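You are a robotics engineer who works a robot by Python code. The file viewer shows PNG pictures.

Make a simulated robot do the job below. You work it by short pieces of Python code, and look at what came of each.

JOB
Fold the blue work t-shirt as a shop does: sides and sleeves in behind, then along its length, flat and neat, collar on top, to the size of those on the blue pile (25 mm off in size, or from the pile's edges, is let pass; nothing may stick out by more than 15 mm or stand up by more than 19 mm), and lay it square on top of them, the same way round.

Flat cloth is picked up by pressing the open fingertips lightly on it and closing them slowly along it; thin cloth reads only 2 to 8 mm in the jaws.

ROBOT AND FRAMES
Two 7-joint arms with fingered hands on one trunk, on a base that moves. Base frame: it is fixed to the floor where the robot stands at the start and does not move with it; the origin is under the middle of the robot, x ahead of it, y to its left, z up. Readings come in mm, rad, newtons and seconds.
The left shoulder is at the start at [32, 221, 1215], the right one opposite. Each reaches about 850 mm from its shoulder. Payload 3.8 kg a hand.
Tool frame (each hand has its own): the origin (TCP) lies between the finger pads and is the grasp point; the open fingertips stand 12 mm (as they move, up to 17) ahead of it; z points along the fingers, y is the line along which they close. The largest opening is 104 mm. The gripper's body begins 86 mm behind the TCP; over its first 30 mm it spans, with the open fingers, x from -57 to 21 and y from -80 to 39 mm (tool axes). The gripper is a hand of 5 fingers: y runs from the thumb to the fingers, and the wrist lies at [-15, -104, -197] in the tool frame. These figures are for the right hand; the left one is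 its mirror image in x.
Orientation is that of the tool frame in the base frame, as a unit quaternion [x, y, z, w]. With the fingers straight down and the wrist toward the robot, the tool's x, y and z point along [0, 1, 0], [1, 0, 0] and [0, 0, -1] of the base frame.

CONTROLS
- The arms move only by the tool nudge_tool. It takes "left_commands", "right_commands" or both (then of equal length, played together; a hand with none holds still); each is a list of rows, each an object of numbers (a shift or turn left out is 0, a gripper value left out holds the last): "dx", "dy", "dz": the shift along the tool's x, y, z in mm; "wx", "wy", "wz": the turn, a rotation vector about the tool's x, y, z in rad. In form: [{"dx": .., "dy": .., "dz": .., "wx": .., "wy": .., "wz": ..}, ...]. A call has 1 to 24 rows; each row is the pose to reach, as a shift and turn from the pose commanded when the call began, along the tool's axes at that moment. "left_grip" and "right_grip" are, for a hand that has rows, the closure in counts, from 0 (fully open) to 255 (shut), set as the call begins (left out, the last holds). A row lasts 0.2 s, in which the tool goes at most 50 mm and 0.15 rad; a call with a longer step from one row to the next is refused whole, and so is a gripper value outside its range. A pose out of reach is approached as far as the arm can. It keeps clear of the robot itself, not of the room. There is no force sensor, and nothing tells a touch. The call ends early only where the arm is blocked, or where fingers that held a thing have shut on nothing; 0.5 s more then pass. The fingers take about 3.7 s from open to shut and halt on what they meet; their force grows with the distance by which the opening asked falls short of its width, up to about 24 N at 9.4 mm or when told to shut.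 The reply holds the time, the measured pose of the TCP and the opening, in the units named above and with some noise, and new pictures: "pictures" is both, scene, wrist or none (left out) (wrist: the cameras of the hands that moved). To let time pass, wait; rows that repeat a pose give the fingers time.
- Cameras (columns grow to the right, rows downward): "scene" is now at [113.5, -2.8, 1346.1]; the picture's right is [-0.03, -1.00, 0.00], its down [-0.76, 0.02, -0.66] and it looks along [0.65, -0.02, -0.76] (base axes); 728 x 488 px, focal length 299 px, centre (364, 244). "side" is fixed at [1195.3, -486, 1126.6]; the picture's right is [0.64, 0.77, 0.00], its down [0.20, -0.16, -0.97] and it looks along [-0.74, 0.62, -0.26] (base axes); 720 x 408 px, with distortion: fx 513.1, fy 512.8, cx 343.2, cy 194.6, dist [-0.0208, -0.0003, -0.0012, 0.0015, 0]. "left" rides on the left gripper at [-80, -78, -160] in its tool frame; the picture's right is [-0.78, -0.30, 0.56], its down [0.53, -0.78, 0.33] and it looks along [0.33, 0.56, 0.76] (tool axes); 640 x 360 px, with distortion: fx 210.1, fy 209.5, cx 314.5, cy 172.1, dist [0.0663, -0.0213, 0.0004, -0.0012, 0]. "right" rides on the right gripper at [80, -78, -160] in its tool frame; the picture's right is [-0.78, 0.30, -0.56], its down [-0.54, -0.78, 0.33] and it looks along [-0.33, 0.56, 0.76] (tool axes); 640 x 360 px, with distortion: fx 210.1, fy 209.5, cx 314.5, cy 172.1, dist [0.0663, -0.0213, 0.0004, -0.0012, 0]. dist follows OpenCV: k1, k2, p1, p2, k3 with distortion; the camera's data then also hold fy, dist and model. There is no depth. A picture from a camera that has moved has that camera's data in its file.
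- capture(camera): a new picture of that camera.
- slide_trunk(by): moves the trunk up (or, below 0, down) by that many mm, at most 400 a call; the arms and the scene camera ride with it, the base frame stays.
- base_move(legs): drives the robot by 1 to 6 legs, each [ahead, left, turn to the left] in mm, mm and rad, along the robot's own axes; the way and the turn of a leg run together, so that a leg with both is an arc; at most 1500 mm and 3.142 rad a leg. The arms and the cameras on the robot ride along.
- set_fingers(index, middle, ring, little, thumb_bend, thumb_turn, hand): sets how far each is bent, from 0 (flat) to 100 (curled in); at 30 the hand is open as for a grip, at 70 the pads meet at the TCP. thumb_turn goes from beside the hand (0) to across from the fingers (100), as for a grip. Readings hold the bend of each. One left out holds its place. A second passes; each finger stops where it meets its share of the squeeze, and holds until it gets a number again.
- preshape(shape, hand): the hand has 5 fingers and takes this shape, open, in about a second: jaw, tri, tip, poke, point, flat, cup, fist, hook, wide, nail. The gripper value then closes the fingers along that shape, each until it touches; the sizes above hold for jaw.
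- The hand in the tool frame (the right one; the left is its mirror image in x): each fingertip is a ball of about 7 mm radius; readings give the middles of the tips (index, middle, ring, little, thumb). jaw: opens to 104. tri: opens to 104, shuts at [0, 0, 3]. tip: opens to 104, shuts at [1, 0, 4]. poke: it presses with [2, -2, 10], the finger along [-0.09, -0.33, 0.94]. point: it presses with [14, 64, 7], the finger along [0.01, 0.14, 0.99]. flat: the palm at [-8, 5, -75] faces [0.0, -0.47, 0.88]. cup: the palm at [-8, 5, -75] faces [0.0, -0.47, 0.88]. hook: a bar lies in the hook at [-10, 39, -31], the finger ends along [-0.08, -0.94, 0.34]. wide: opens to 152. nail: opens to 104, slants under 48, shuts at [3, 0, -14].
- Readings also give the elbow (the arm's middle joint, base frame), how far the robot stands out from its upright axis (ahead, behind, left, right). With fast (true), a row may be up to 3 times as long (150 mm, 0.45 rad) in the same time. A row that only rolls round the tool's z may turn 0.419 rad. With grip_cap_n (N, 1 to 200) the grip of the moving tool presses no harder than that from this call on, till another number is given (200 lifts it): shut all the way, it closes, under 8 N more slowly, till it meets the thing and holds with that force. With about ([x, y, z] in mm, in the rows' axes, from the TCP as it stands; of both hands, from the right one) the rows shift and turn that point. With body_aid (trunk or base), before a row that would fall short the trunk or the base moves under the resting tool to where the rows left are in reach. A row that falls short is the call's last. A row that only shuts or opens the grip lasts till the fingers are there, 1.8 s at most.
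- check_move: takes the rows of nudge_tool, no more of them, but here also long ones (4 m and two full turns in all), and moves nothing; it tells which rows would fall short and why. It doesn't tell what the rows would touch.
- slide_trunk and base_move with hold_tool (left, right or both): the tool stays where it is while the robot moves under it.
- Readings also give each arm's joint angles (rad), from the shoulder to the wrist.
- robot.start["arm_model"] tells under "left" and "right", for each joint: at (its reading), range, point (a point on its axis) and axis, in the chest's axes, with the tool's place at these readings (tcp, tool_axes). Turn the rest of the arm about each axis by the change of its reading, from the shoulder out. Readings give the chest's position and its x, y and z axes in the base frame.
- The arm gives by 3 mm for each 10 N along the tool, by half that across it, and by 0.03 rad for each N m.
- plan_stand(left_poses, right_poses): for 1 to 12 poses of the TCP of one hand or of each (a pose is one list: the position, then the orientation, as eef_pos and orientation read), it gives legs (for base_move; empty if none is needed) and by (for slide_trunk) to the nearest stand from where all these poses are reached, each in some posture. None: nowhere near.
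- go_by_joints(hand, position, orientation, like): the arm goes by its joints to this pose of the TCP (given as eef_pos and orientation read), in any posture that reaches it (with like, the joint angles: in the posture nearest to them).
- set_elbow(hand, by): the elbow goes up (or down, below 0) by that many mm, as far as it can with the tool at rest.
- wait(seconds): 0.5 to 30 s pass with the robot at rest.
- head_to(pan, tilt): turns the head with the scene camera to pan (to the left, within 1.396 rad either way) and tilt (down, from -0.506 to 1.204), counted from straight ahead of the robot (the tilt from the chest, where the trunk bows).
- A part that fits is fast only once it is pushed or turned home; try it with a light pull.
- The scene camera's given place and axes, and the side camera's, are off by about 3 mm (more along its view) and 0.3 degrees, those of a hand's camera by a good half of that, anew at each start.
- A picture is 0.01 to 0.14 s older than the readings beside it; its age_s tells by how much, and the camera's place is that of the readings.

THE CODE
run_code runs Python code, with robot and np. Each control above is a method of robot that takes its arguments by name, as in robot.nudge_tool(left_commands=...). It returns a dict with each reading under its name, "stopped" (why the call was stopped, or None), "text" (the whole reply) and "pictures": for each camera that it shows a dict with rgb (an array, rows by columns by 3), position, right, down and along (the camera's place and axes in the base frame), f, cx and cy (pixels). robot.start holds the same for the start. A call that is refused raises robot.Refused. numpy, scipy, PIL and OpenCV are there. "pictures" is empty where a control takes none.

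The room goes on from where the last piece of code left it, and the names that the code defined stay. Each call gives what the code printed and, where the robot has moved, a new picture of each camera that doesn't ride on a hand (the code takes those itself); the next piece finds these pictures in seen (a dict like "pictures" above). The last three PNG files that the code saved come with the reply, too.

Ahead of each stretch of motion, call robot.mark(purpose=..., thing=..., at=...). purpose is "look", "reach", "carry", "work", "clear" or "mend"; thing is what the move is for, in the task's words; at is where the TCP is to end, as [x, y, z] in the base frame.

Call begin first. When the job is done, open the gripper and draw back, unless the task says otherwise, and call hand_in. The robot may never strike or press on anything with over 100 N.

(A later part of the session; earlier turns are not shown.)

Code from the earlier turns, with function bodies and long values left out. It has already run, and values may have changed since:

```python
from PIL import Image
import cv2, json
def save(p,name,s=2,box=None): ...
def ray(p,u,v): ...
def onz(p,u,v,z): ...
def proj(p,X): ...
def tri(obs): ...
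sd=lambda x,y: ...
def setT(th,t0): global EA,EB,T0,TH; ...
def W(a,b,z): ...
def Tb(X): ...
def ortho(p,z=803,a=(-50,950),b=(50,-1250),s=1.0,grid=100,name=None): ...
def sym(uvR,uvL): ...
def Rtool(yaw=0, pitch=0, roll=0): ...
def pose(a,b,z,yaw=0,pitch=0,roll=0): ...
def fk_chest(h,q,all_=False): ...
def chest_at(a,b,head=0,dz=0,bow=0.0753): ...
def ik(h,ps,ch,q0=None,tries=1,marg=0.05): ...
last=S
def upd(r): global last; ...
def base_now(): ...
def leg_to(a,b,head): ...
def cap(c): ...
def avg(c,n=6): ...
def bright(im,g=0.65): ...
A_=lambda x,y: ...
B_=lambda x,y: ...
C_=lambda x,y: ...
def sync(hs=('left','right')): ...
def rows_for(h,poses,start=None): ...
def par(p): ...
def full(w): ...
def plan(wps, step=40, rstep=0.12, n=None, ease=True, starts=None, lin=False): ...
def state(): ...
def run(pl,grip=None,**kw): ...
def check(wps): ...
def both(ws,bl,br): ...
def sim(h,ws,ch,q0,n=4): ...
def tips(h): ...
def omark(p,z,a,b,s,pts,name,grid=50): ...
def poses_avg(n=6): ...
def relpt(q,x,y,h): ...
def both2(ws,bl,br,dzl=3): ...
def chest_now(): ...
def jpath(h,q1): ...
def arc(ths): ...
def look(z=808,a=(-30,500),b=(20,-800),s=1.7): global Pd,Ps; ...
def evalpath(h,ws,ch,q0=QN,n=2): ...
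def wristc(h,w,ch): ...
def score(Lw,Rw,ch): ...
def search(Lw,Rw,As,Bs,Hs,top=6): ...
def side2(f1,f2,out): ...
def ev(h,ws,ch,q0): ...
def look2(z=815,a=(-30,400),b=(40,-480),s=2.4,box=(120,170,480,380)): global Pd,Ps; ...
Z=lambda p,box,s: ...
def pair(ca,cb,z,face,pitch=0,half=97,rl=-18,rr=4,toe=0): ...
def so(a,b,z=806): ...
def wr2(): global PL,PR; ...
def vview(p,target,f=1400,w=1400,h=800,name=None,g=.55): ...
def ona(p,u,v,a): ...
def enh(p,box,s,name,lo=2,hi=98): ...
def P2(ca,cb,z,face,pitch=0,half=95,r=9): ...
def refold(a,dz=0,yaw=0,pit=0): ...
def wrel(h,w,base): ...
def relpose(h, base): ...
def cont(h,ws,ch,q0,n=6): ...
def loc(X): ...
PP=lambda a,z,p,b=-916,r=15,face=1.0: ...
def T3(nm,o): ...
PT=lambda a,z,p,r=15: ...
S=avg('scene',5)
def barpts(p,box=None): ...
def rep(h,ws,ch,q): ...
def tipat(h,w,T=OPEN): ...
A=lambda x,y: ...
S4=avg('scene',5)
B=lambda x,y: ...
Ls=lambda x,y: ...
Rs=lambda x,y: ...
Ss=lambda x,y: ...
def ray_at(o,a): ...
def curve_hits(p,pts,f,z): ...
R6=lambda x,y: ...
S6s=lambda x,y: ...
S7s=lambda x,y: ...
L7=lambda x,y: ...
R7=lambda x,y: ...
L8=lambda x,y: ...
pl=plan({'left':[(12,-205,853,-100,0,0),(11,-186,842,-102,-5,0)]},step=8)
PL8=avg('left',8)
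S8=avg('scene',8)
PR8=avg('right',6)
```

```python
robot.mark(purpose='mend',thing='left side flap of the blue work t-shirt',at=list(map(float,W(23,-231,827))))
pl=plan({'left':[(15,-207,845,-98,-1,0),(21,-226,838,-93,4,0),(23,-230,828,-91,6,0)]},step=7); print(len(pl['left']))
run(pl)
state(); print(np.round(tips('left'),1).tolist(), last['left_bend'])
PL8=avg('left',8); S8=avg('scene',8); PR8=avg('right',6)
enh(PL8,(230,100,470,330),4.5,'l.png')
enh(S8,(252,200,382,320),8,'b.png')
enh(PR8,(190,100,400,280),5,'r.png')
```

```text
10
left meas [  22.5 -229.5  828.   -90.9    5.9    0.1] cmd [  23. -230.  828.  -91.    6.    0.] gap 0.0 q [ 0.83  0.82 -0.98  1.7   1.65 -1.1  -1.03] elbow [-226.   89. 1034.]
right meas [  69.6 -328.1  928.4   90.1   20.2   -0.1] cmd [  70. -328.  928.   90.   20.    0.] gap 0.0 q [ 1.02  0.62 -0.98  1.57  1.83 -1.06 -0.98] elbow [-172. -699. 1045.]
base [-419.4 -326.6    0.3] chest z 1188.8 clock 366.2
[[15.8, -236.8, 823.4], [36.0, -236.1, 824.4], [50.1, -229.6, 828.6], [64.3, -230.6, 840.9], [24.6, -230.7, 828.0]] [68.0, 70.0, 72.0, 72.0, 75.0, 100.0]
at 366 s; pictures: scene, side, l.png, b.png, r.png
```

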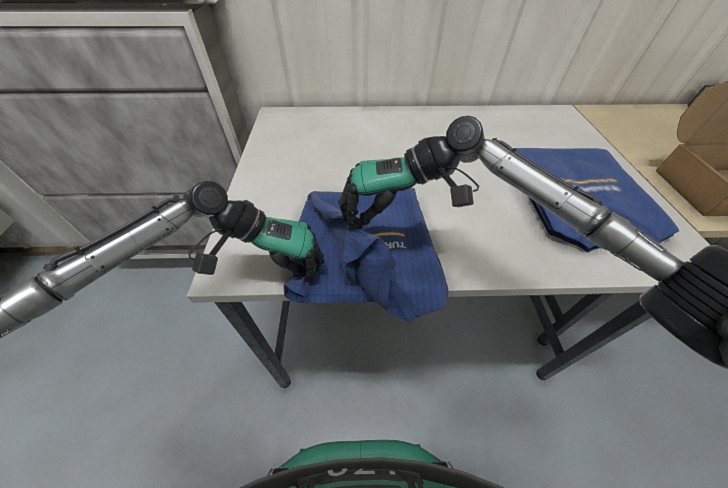

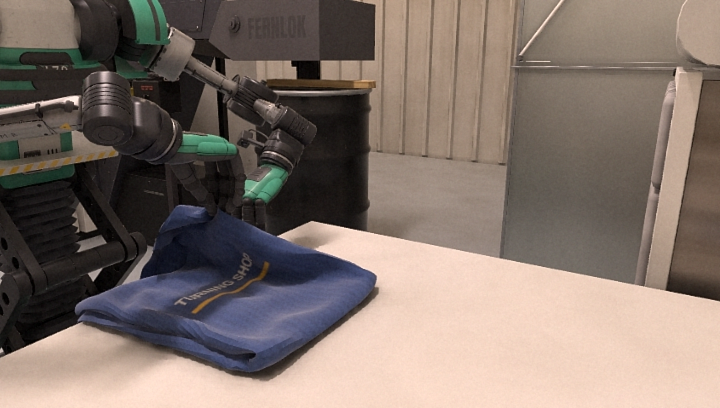

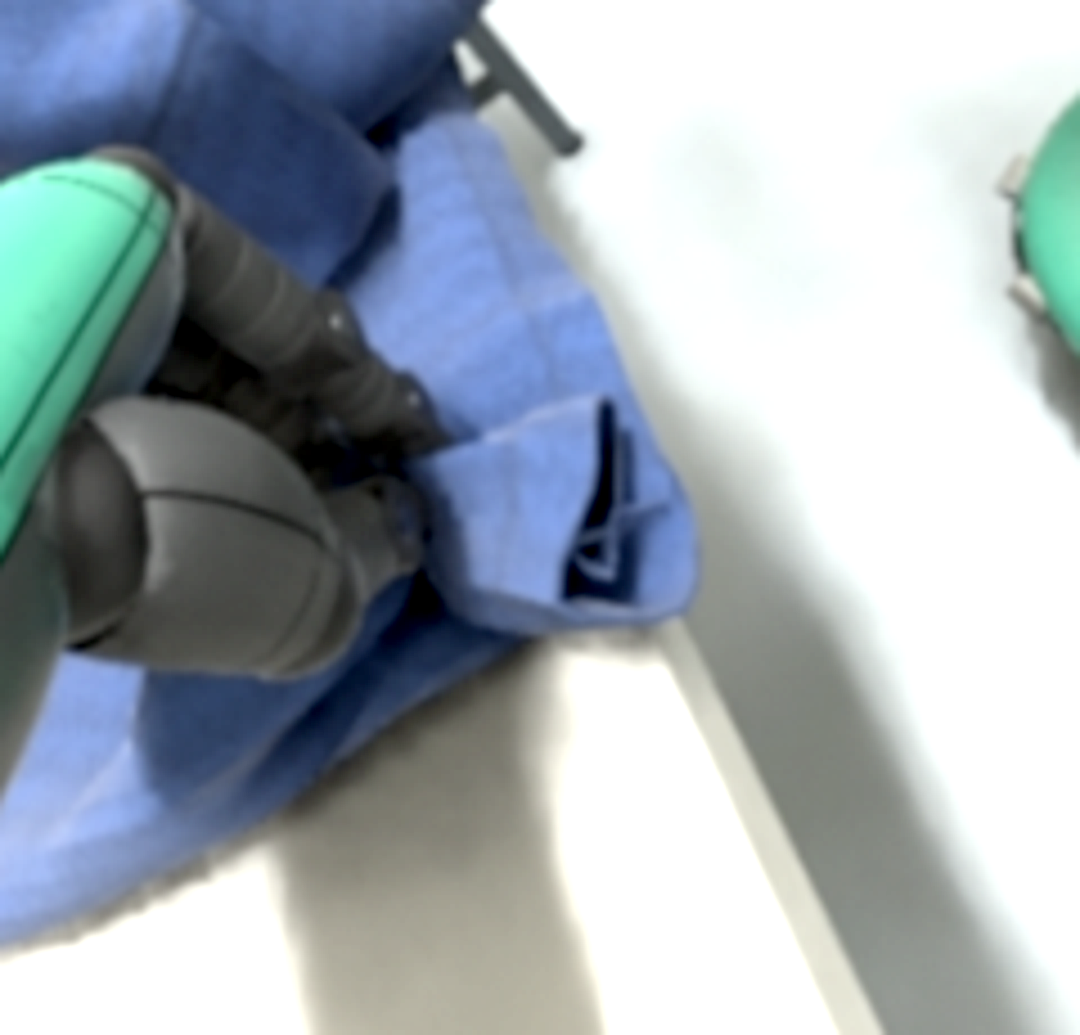

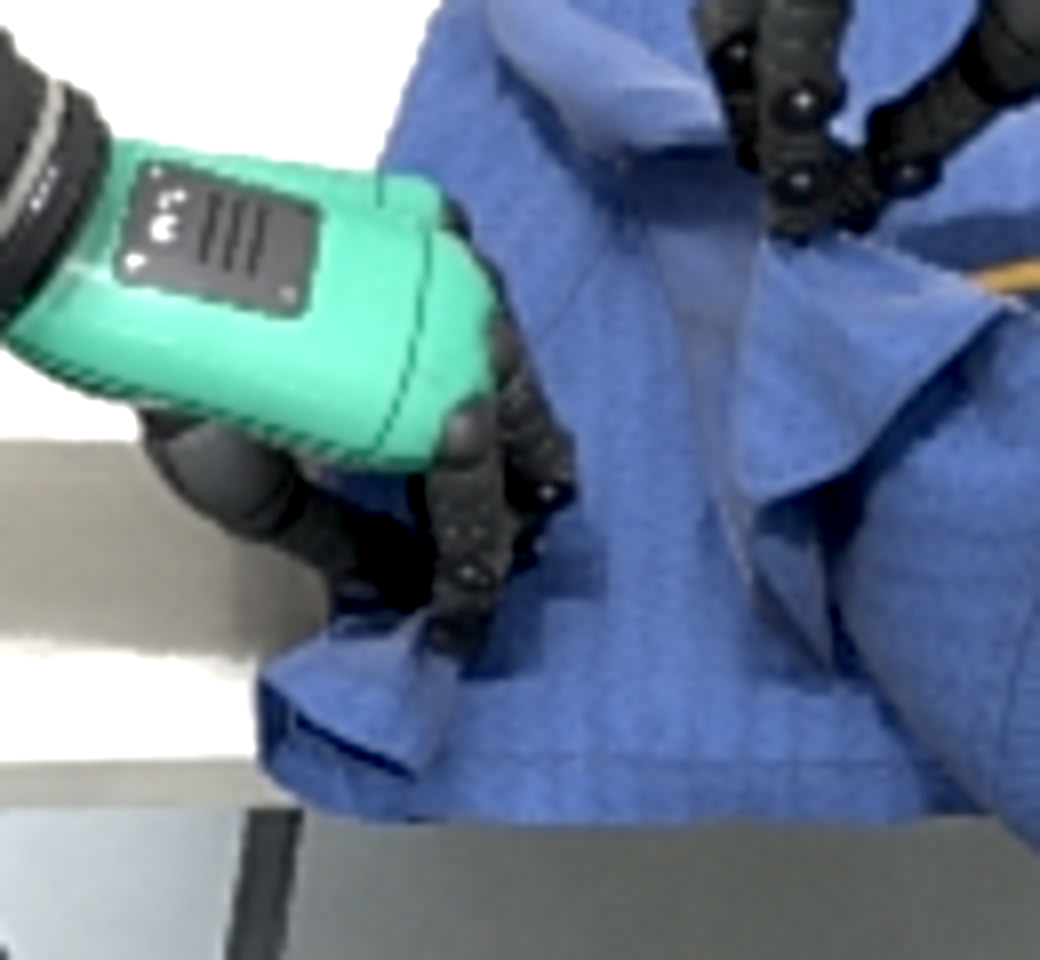

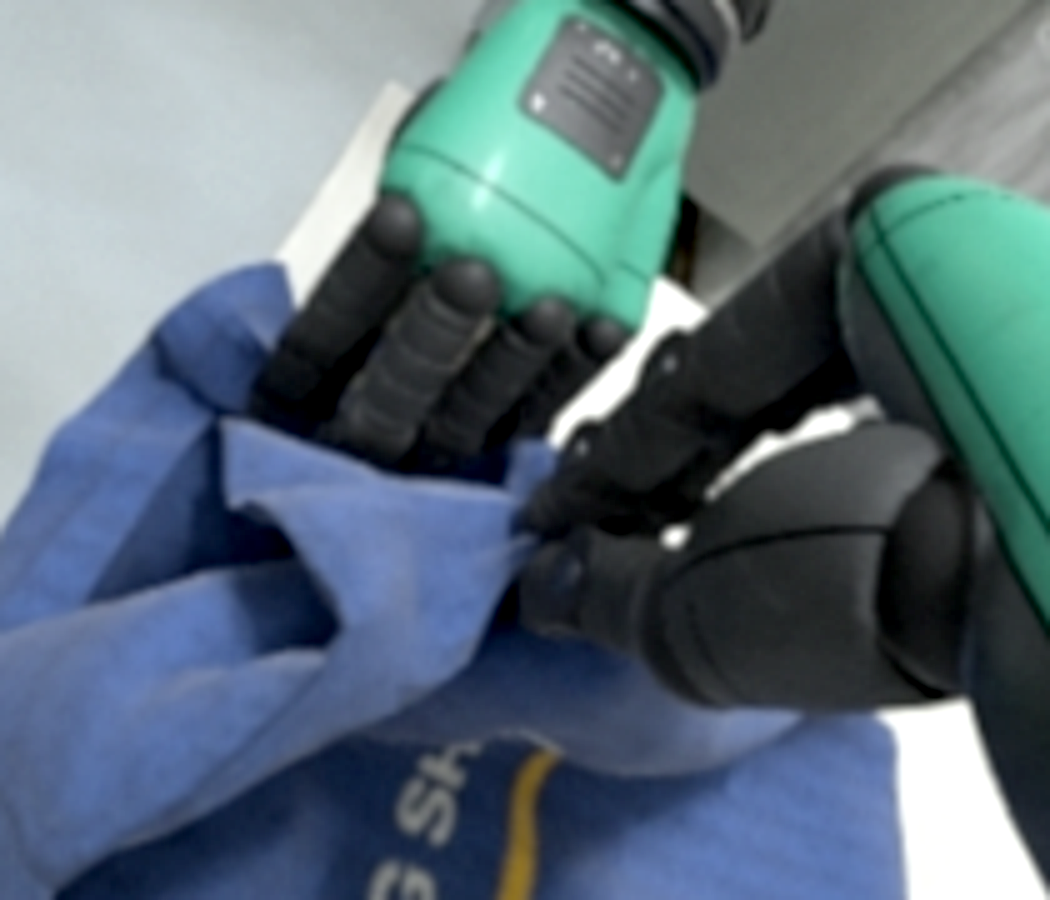

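```python
pl=plan({'left':[(23,-235,826.5,-90,7,0)]},n=2)
run(pl)
r=upd(robot.set_fingers(hand='left',index=40,middle=40,ring=40,little=40)); print(last['stopped'])
state(); print(np.round(tips('left'),1).tolist(), last['left_bend'])
PL8=avg('left',8); S8=avg('scene',8); PR8=avg('right',6)
enh(PL8,(230,100,470,330),4.5,'l.png')
enh(S8,(252,200,382,320),8,'b.png')
enh(PR8,(190,100,400,280),5,'r.png')
```

```text
None
left meas [  23.  -234.8  825.7  -90.     6.9    0.2] cmd [  23.  -235.   826.5  -90.     7.     0. ] gap 8.6 q [ 0.82  0.81 -0.97  1.7   1.65 -1.08 -1.03] elbow [-227.   88. 1031.]
right meas [  69.7 -328.1  928.4   90.1   20.2   -0.1] cmd [  70. -328.  928.   90.   20.    0.] gap 0.0 q [ 1.02  0.62 -0.98  1.57  1.83 -1.06 -0.98] elbow [-171. -698. 1045.]
base [-419.4 -326.6    0.3] chest z 1188.7 clock 368.6
[[16.9, -272.8, 824.3], [34.3, -273.7, 825.6], [49.8, -264.3, 827.4], [67.7, -273.2, 842.7], [18.7, -256.6, 841.5]] [45.0, 46.0, 52.0, 45.0, 82.0, 100.0]
at 369 s; pictures: scene, side, l.png, b.png, r.png
```

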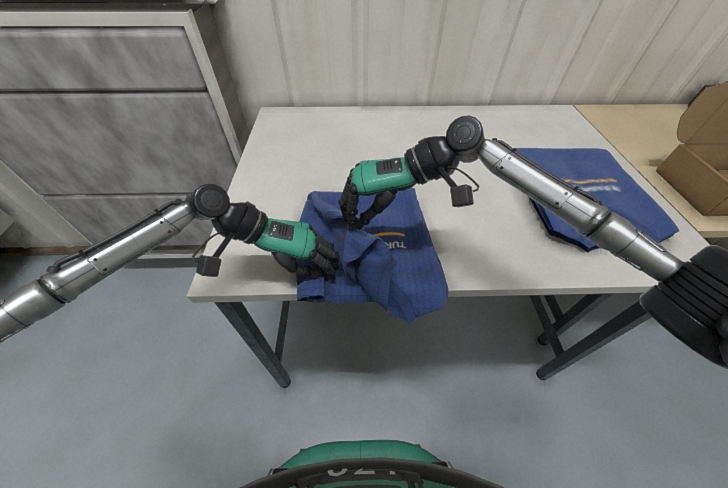

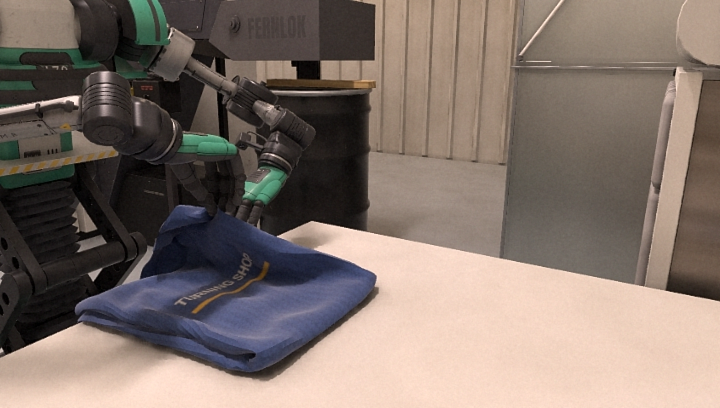

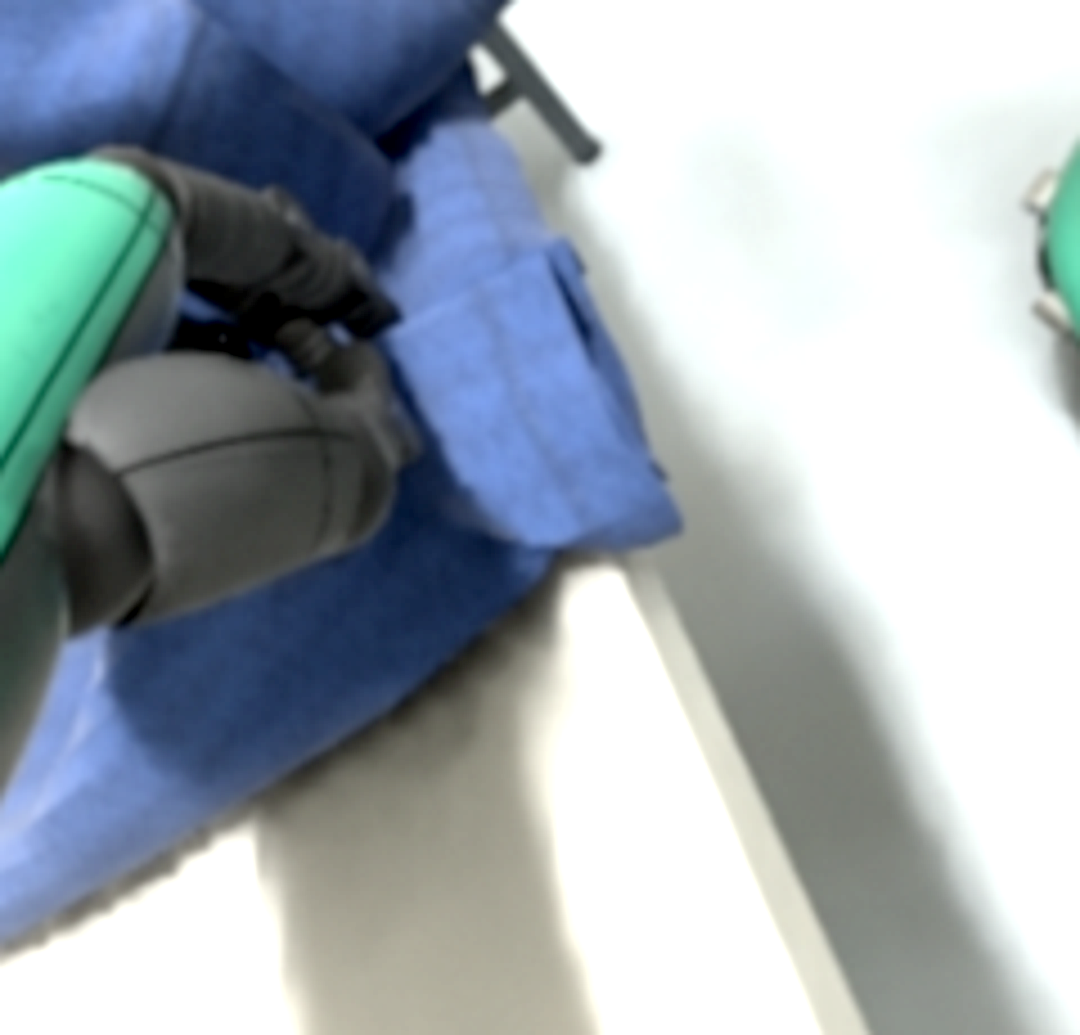

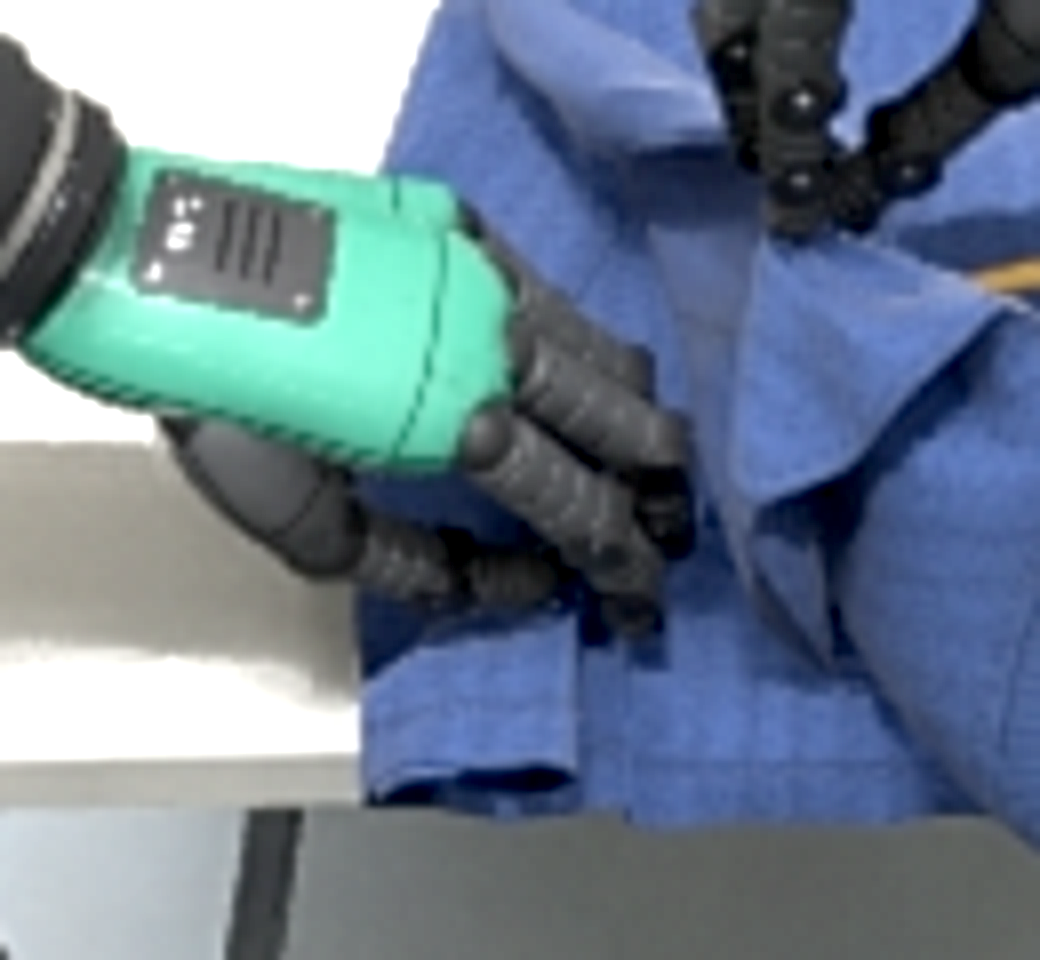

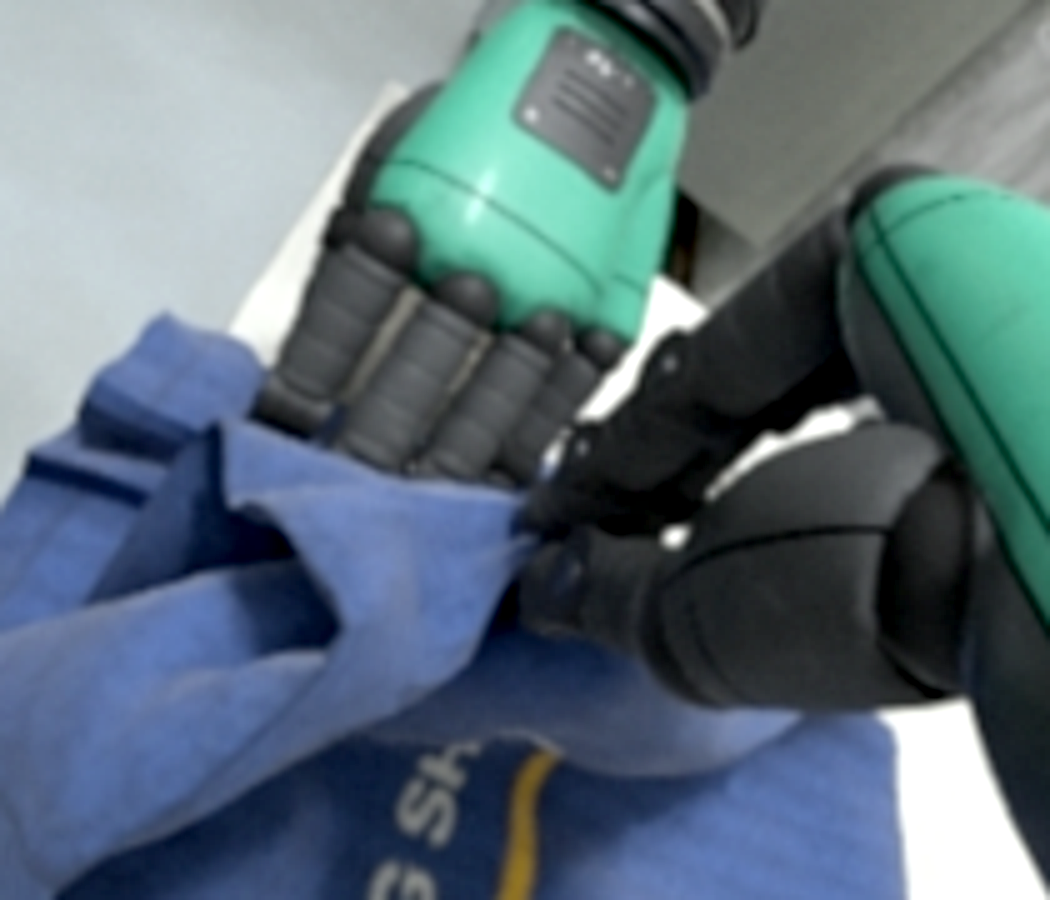

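```python
robot.mark(purpose='clear',thing='left side flap of the blue work t-shirt',at=list(map(float,W(22,-190,880))))
pl=plan({'left':[(23,-236,832,-90,6,0),(23,-234,845,-90,4,0),(22,-222,866,-90,4,0),(22,-185,885,-90,6,0)]},step=9); print(len(pl['left']))
run(pl,grip=125)
state(); print(np.round(tips('left'),1).tolist(), last['left_bend'])
PL8=avg('left',8); S8=avg('scene',8); PR8=avg('right',6)
enh(PL8,(230,70,470,300),4.5,'l.png')
enh(S8,(252,180,382,320),7.5,'b.png')
enh(PR8,(190,100,400,280),5,'r.png')
```

```text
12
left meas [  21.6 -184.6  884.8  -89.8    6.2    0.1] cmd [  22. -185.  885.  -90.    6.    0.] gap 52.6 q [ 0.87  0.96 -0.9   1.78  1.77 -1.18 -1.02] elbow [-241.  119. 1064.]
right meas [  69.8 -328.   928.3   90.1   20.2   -0.1] cmd [  70. -328.  928.   90.   20.    0.] gap 0.0 q [ 1.02  0.62 -0.98  1.56  1.83 -1.06 -0.98] elbow [-171. -698. 1045.]
base [-419.4 -326.6    0.3] chest z 1189.7 clock 371.7
[[15.1, -217.8, 884.4], [33.0, -219.3, 884.7], [49.1, -218.1, 889.0], [64.7, -219.1, 900.9], [21.9, -151.9, 877.9]] [49.0, 49.0, 50.0, 50.0, 51.0, 99.0]
at 372 s; pictures: scene, side, l.png, b.png, r.png
```

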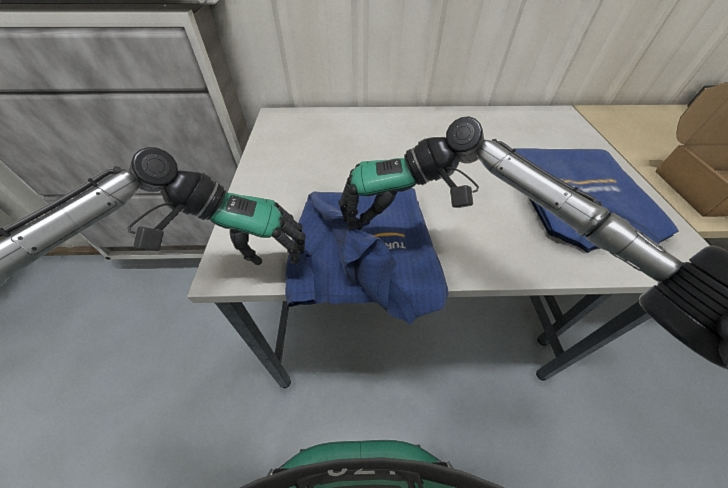

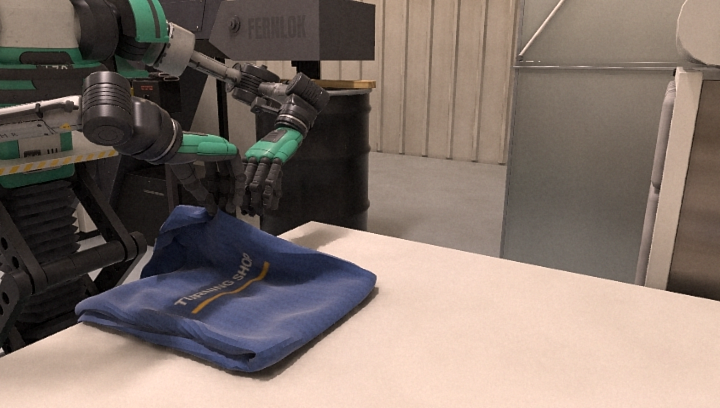

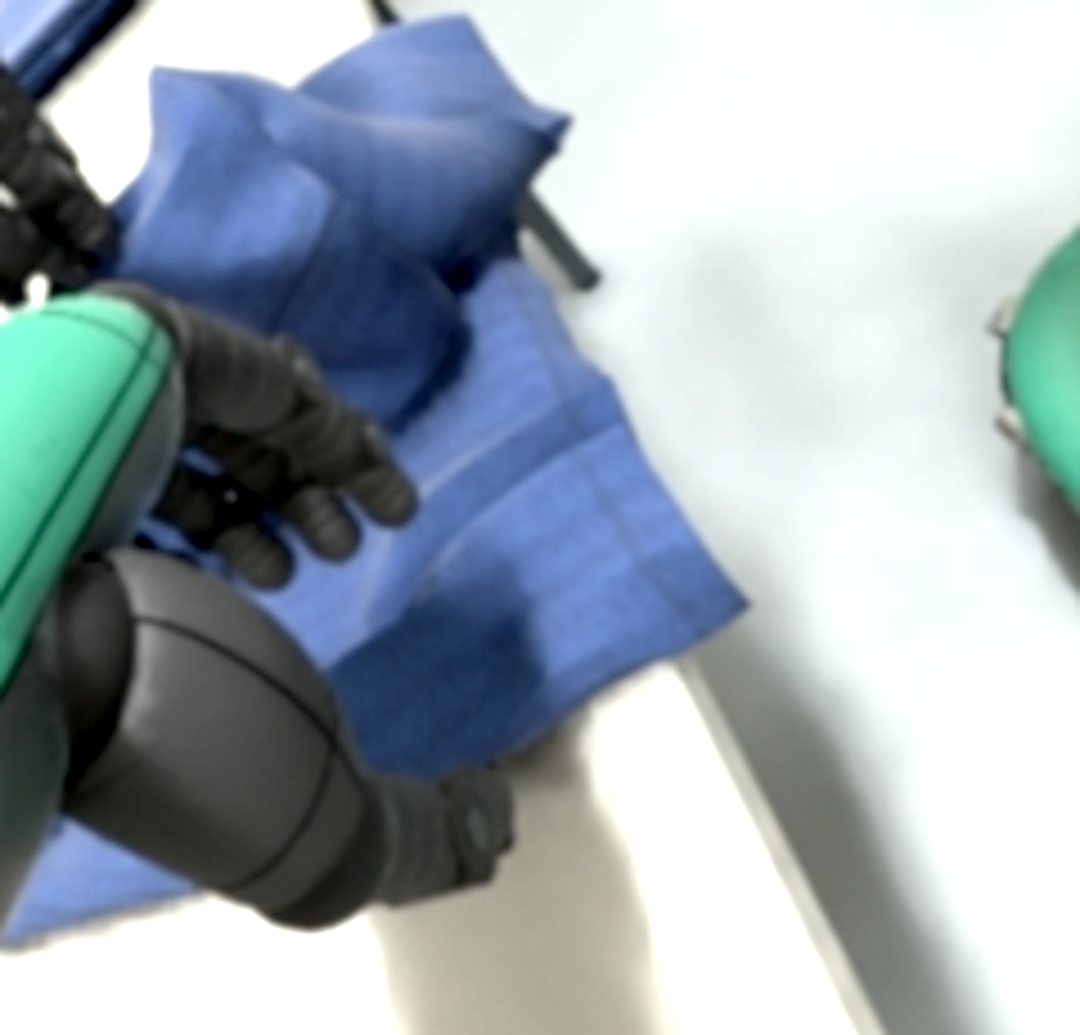

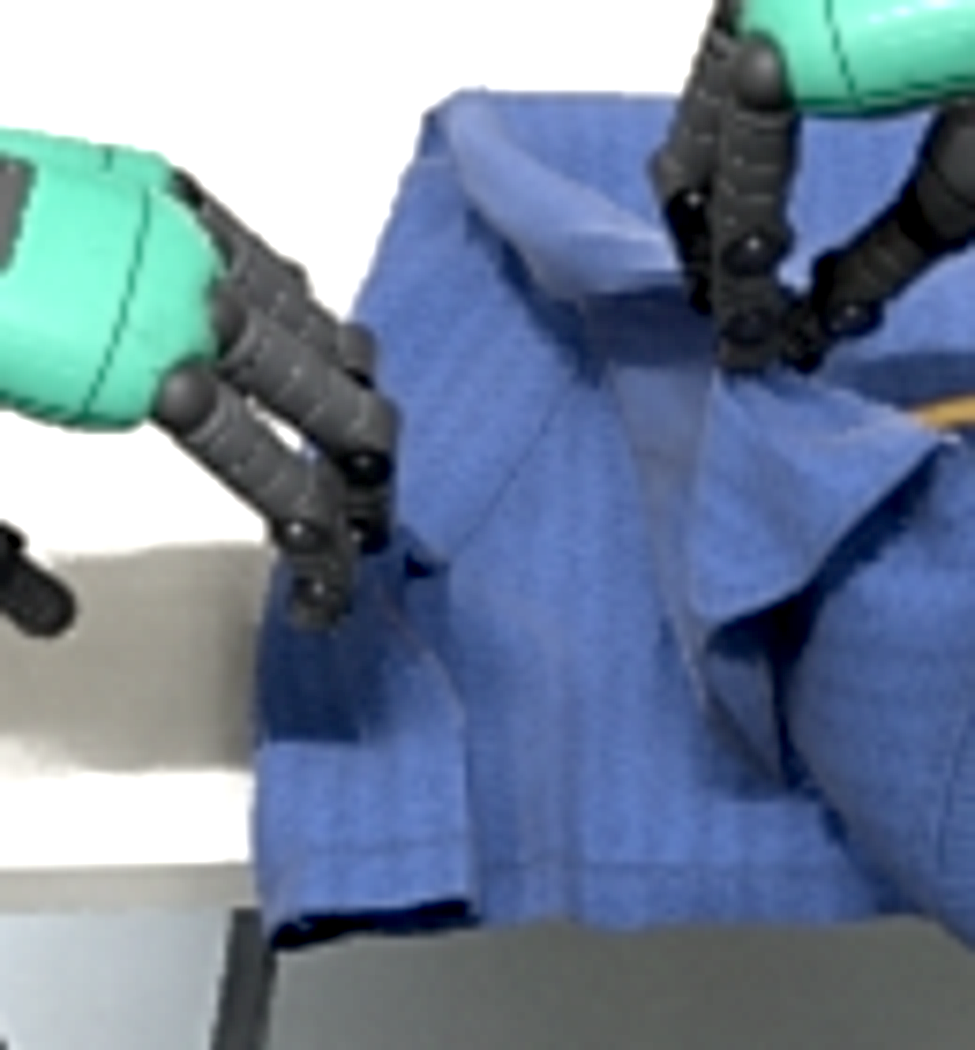

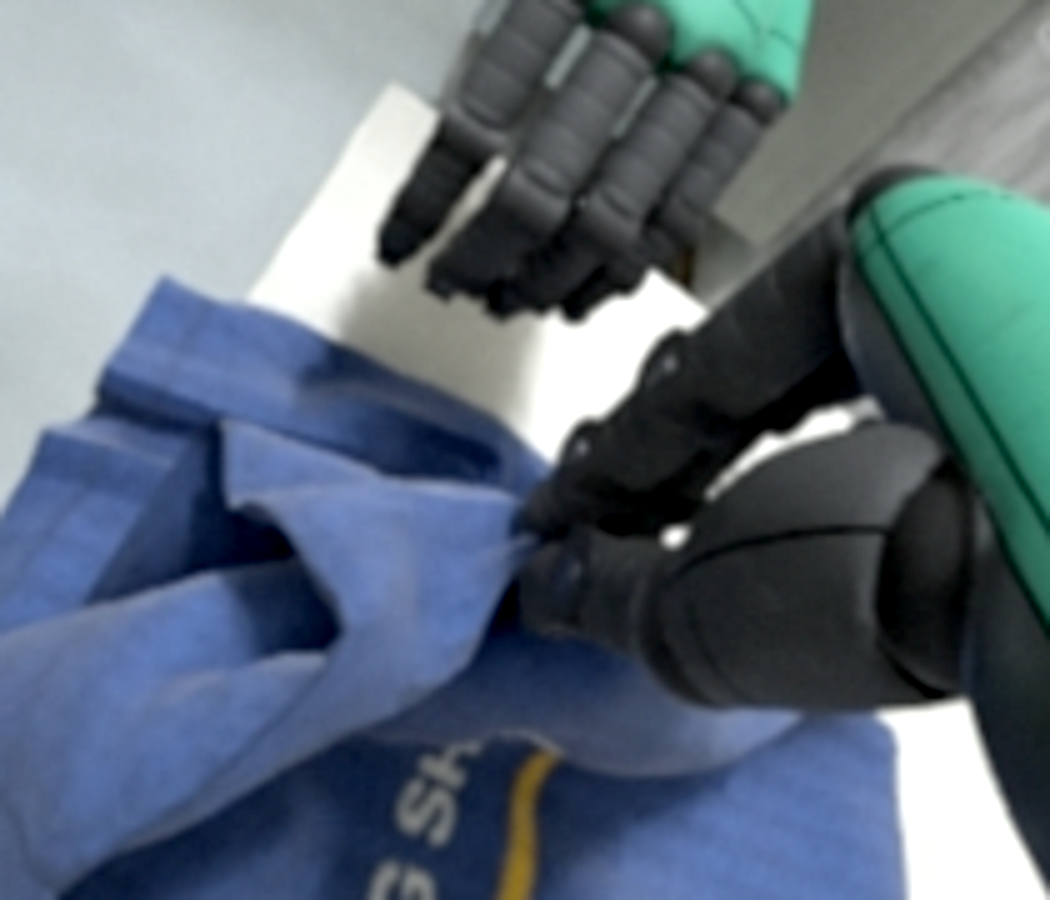

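```python
S8=avg('scene',14); PL8=avg('left',14); PR8=avg('right',14)
def oenh(p,z,a,b,s,name,grid=50,off=(15,30,60),k=2.6):
    g=np.array(ortho(p,z=z,a=a,b=b,s=s,grid=grid)).astype(float)
    m=g.mean(2); bl=(g[...,2]-g[...,0])>25
    lo,hi=np.percentile(m[bl],[1,99.5])
    o=np.clip((m-lo)/(hi-lo),0,1.0)**0.9*235
    o=np.stack([o]*3,-1); red=(g[...,0]-g[...,1])>25; o[red]=[255,60,60]
    Image.fromarray(o.astype(np.uint8)).save(name)
oenh(S8,810,(-60,310),(-150,-350),3,'o.png')
oenh(PL8,814,(-60,160),(-150,-350),4.5,'ol.png')
oenh(PR8,814,(-60,160),(-150,-350),4.5,'or.png')
```

```text
at 372 s; pictures: o.png, ol.png, or.png
```

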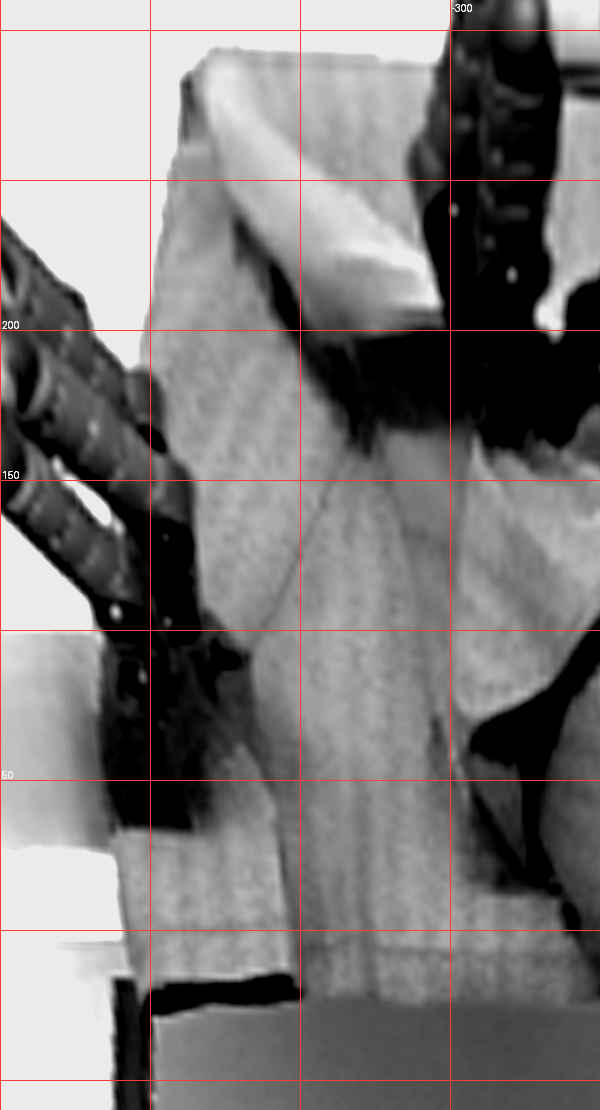

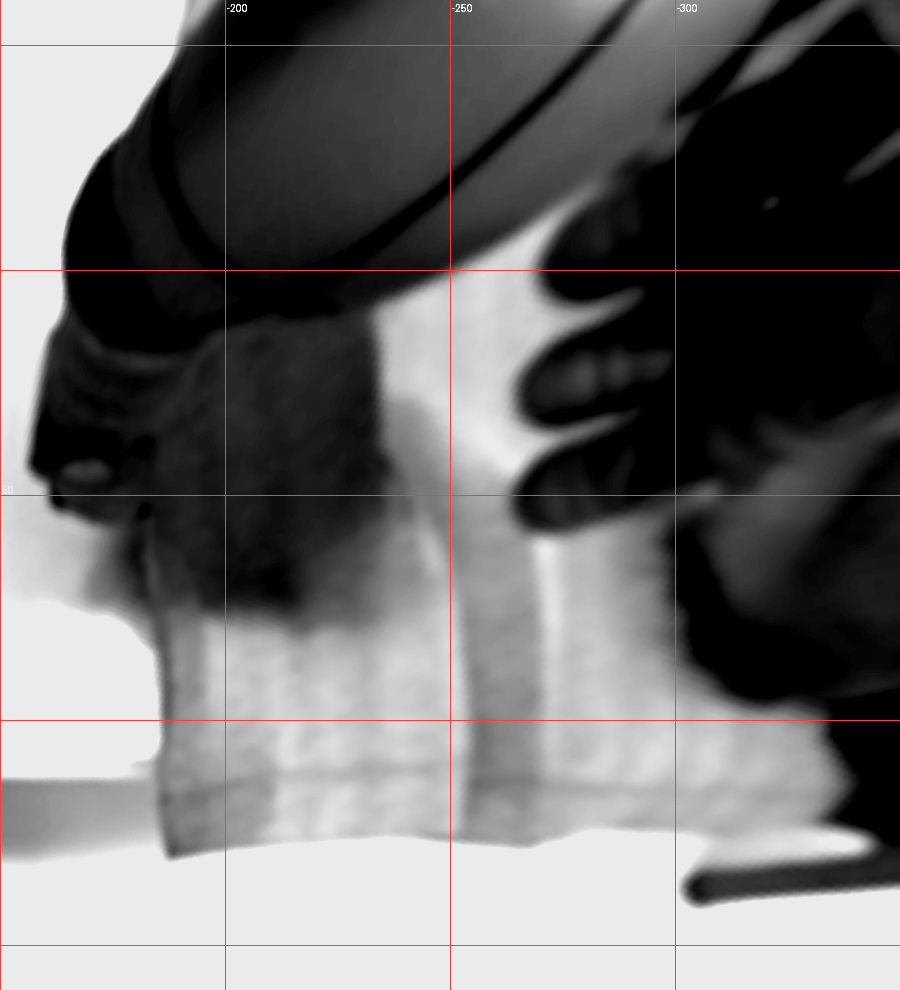

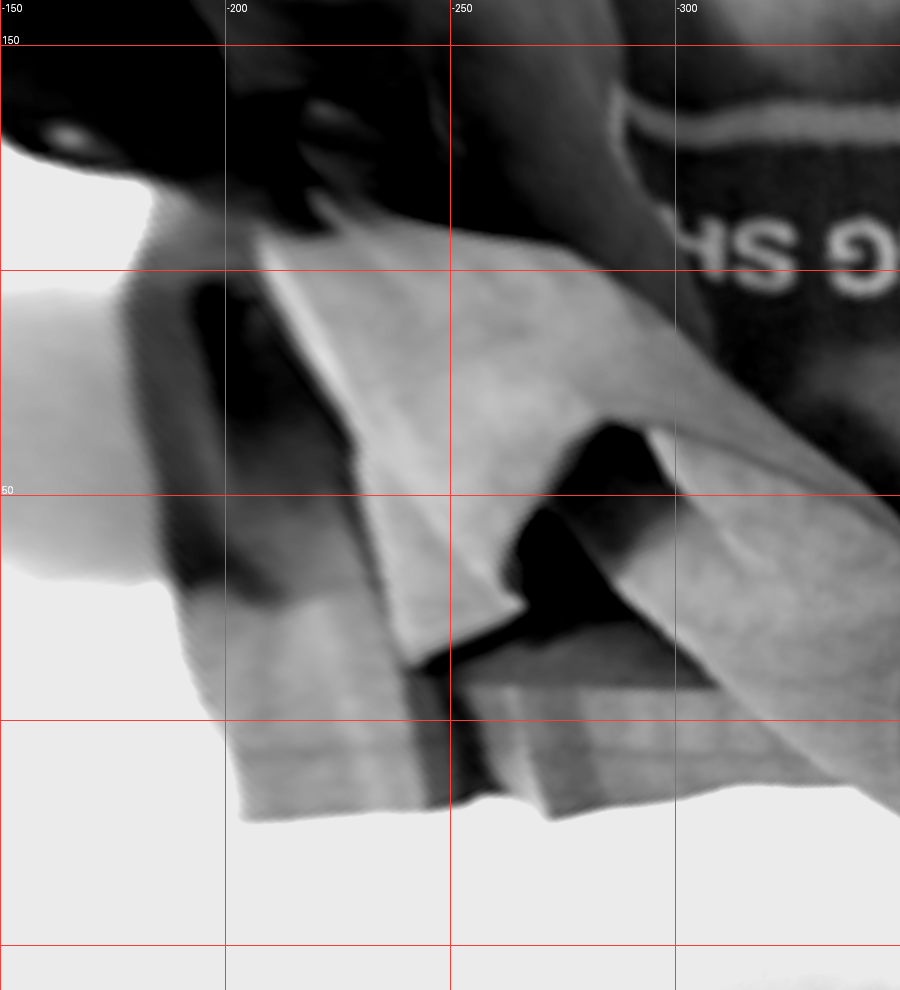

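```python
S8=avg('scene',24)
def genh(p,box,s,name,lo=0.5,hi=99.5,gam=0.8):
    im=np.array(Image.fromarray(p['rgb']).crop(box).resize((int((box[2]-box[0])*s),int((box[3]-box[1])*s)),Image.BICUBIC)).astype(float)
    m=im.mean(2); bl=(im[...,2]-im[...,0])>12
    l,h=np.percentile(m[bl],[lo,hi]); o=np.clip((im-l*0.6)/(h*1.35-l*0.6),0,1)**gam*255
    Image.fromarray(o.astype(np.uint8)).save(name)
genh(S8,(278,250,338,312),16,'b.png')
genh(PR8,(190,145,300,215),11,'r.png')
genh(PL8,(290,135,410,245),9,'l.png')
```

```text
at 372 s; pictures: b.png, r.png, l.png
```

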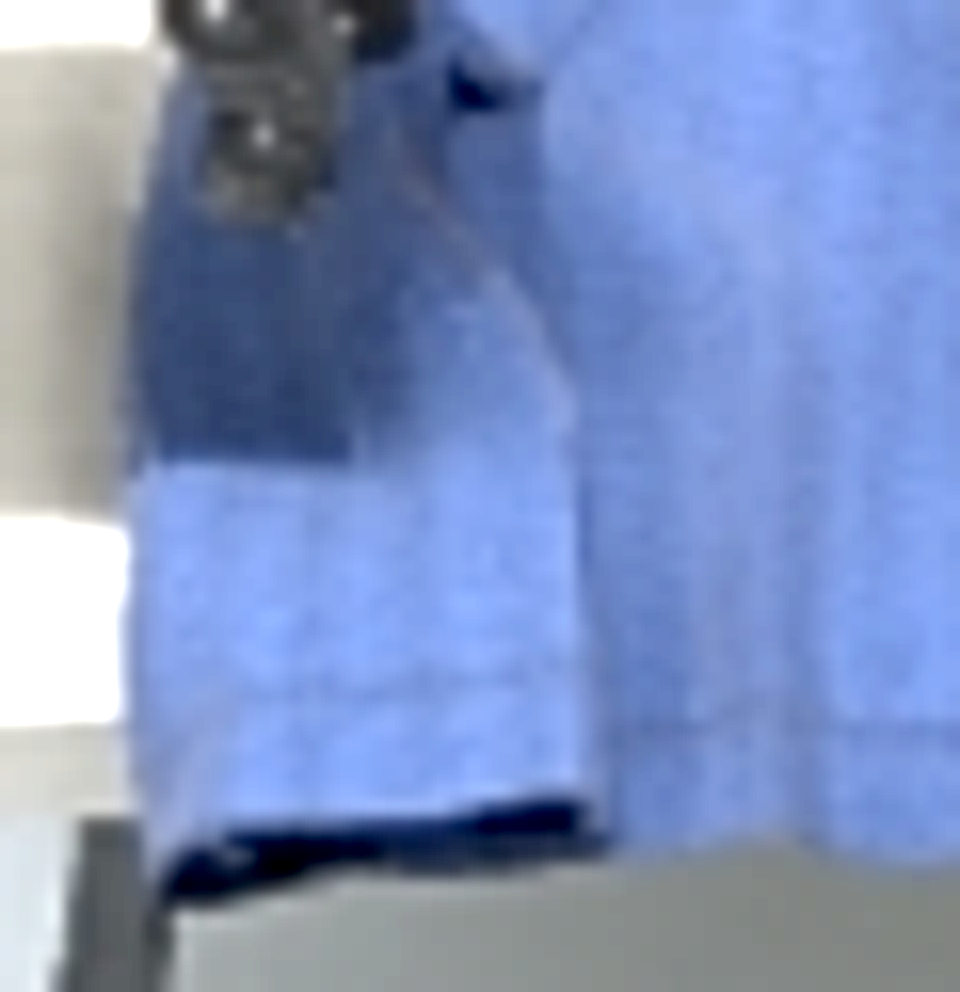

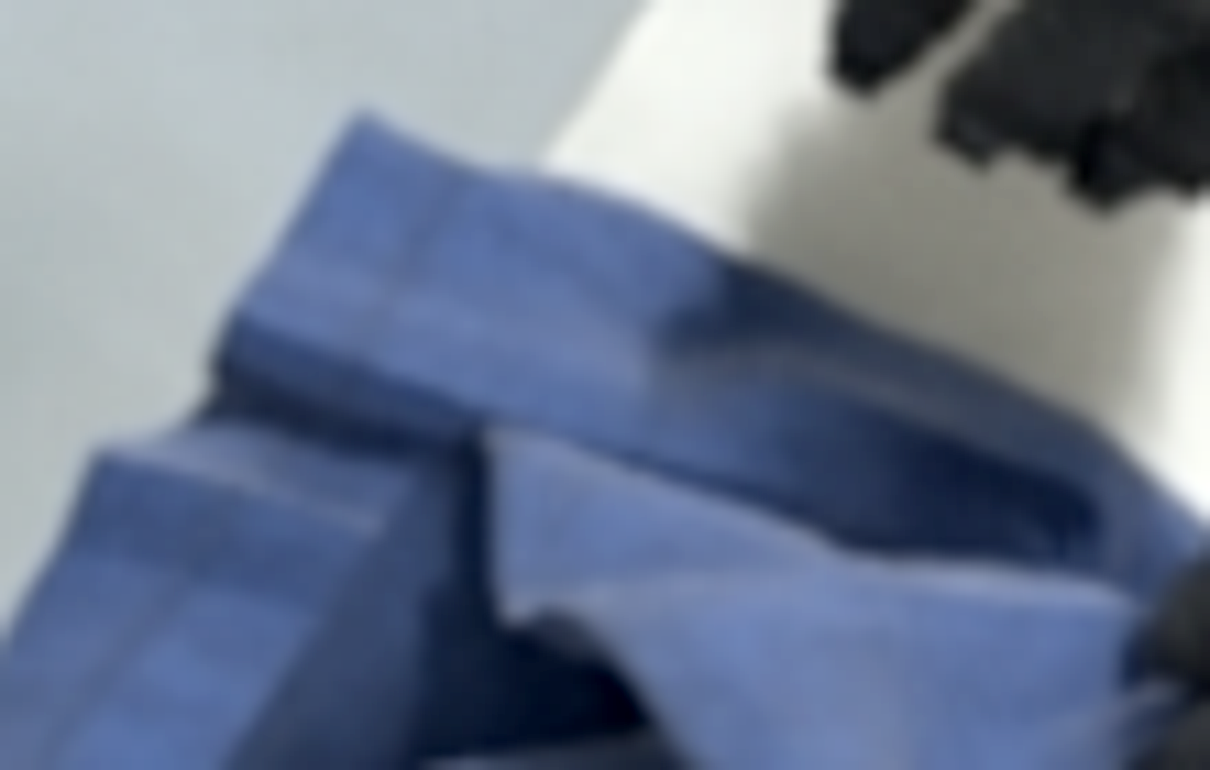

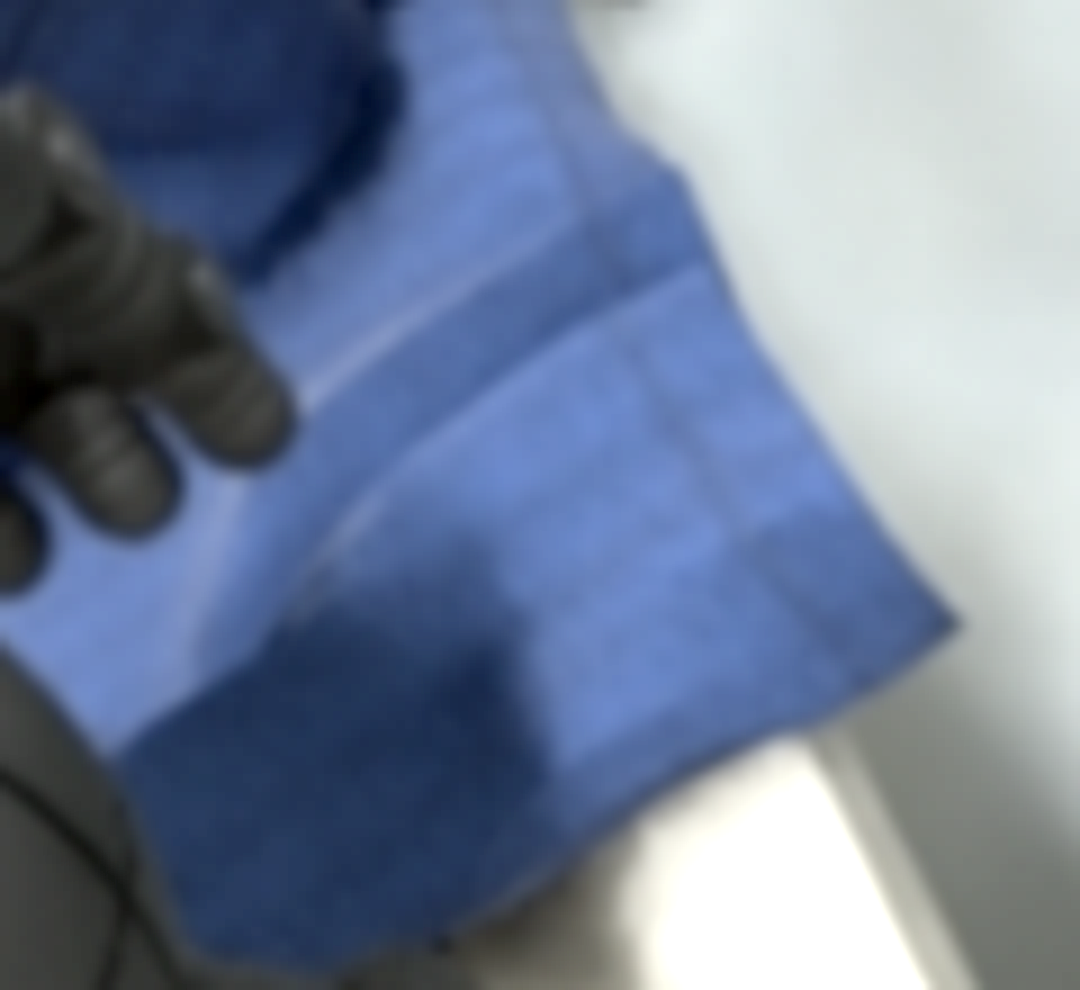

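```python
def bluemask(p):
    im=p['rgb'].astype(float); return np.clip(((im[...,2]-im[...,0])-12)/30,0,1)*(im[...,0]<110)
def edge_b(p,a,z,b0,b1):
    # scan from b0 (outside) to b1 (inside); first half-blue crossing
    bs=np.linspace(b0,b1,int(abs(b1-b0)*2)+1); X=np.array([W(a,b,z) for b in bs]); uv=np.array(proj(p,X)).reshape(-1,2).astype(np.float32)
    g=p['rgb'][...,0].astype(np.float32); v=cv2.remap(g,uv[None,:,0],uv[None,:,1],cv2.INTER_LINEAR)[0]
    hi=np.median(v[:8]); lo=np.min(v); i=np.argmax(v<(hi+lo)/2); 
    return bs[i]
print('my pack, right edge (z=808,816,824)')
for a in (10,40,80,130,180,230,265):
    print(a,'S',[round(edge_b(S,a,z,-530,-470),1) for z in (808,816,824)],'S2',[round(edge_b(S4,a,z,-530,-470),1) for z in (802,808,816)])
print('pile')
for a in (135,160,200,250,300,350,400):
    l=edge_b(S4,a,824,-735,-800); r=edge_b(S4,a,827,-1075,-1010); print(a,round(l,1),round(r,1),round(l-r,1))
```

```text
my pack, right edge (z=808,816,824)
10 S [np.float64(-506.5), np.float64(-503.5), np.float64(-501.5)] S2 [np.float64(-507.0), np.float64(-510.5), np.float64(-516.5)]
40 S [np.float64(-505.0), np.float64(-503.0), np.float64(-500.5)] S2 [np.float64(-507.0), np.float64(-510.5), np.float64(-515.0)]
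80 S [np.float64(-501.0), np.float64(-498.0), np.float64(-495.5)] S2 [np.float64(-502.5), np.float64(-506.0), np.float64(-510.0)]
130 S [np.float64(-496.0), np.float64(-493.5), np.float64(-491.5)] S2 [np.float64(-497.5), np.float64(-500.0), np.float64(-504.0)]
180 S [np.float64(-493.0), np.float64(-490.5), np.float64(-488.0)] S2 [np.float64(-494.0), np.float64(-497.0), np.float64(-502.0)]
230 S [np.float64(-489.5), np.float64(-487.5), np.float64(-485.0)] S2 [np.float64(-491.5), np.float64(-494.5), np.float64(-498.0)]
265 S [np.float64(-487.5), np.float64(-485.0), np.float64(-483.5)] S2 [np.float64(-485.0), np.float64(-487.5), np.float64(-490.5)]
pile
135 -761.0 -1040.5 279.5
160 -760.0 -1042.0 282.0
200 -762.0 -1042.5 280.5
250 -763.5 -1042.5 279.0
300 -767.5 -1041.0 273.5
350 -770.5 -1040.0 269.5
400 -772.0 -1043.5 271.5
at 372 s; pictures: none, as the robot has not moved
```

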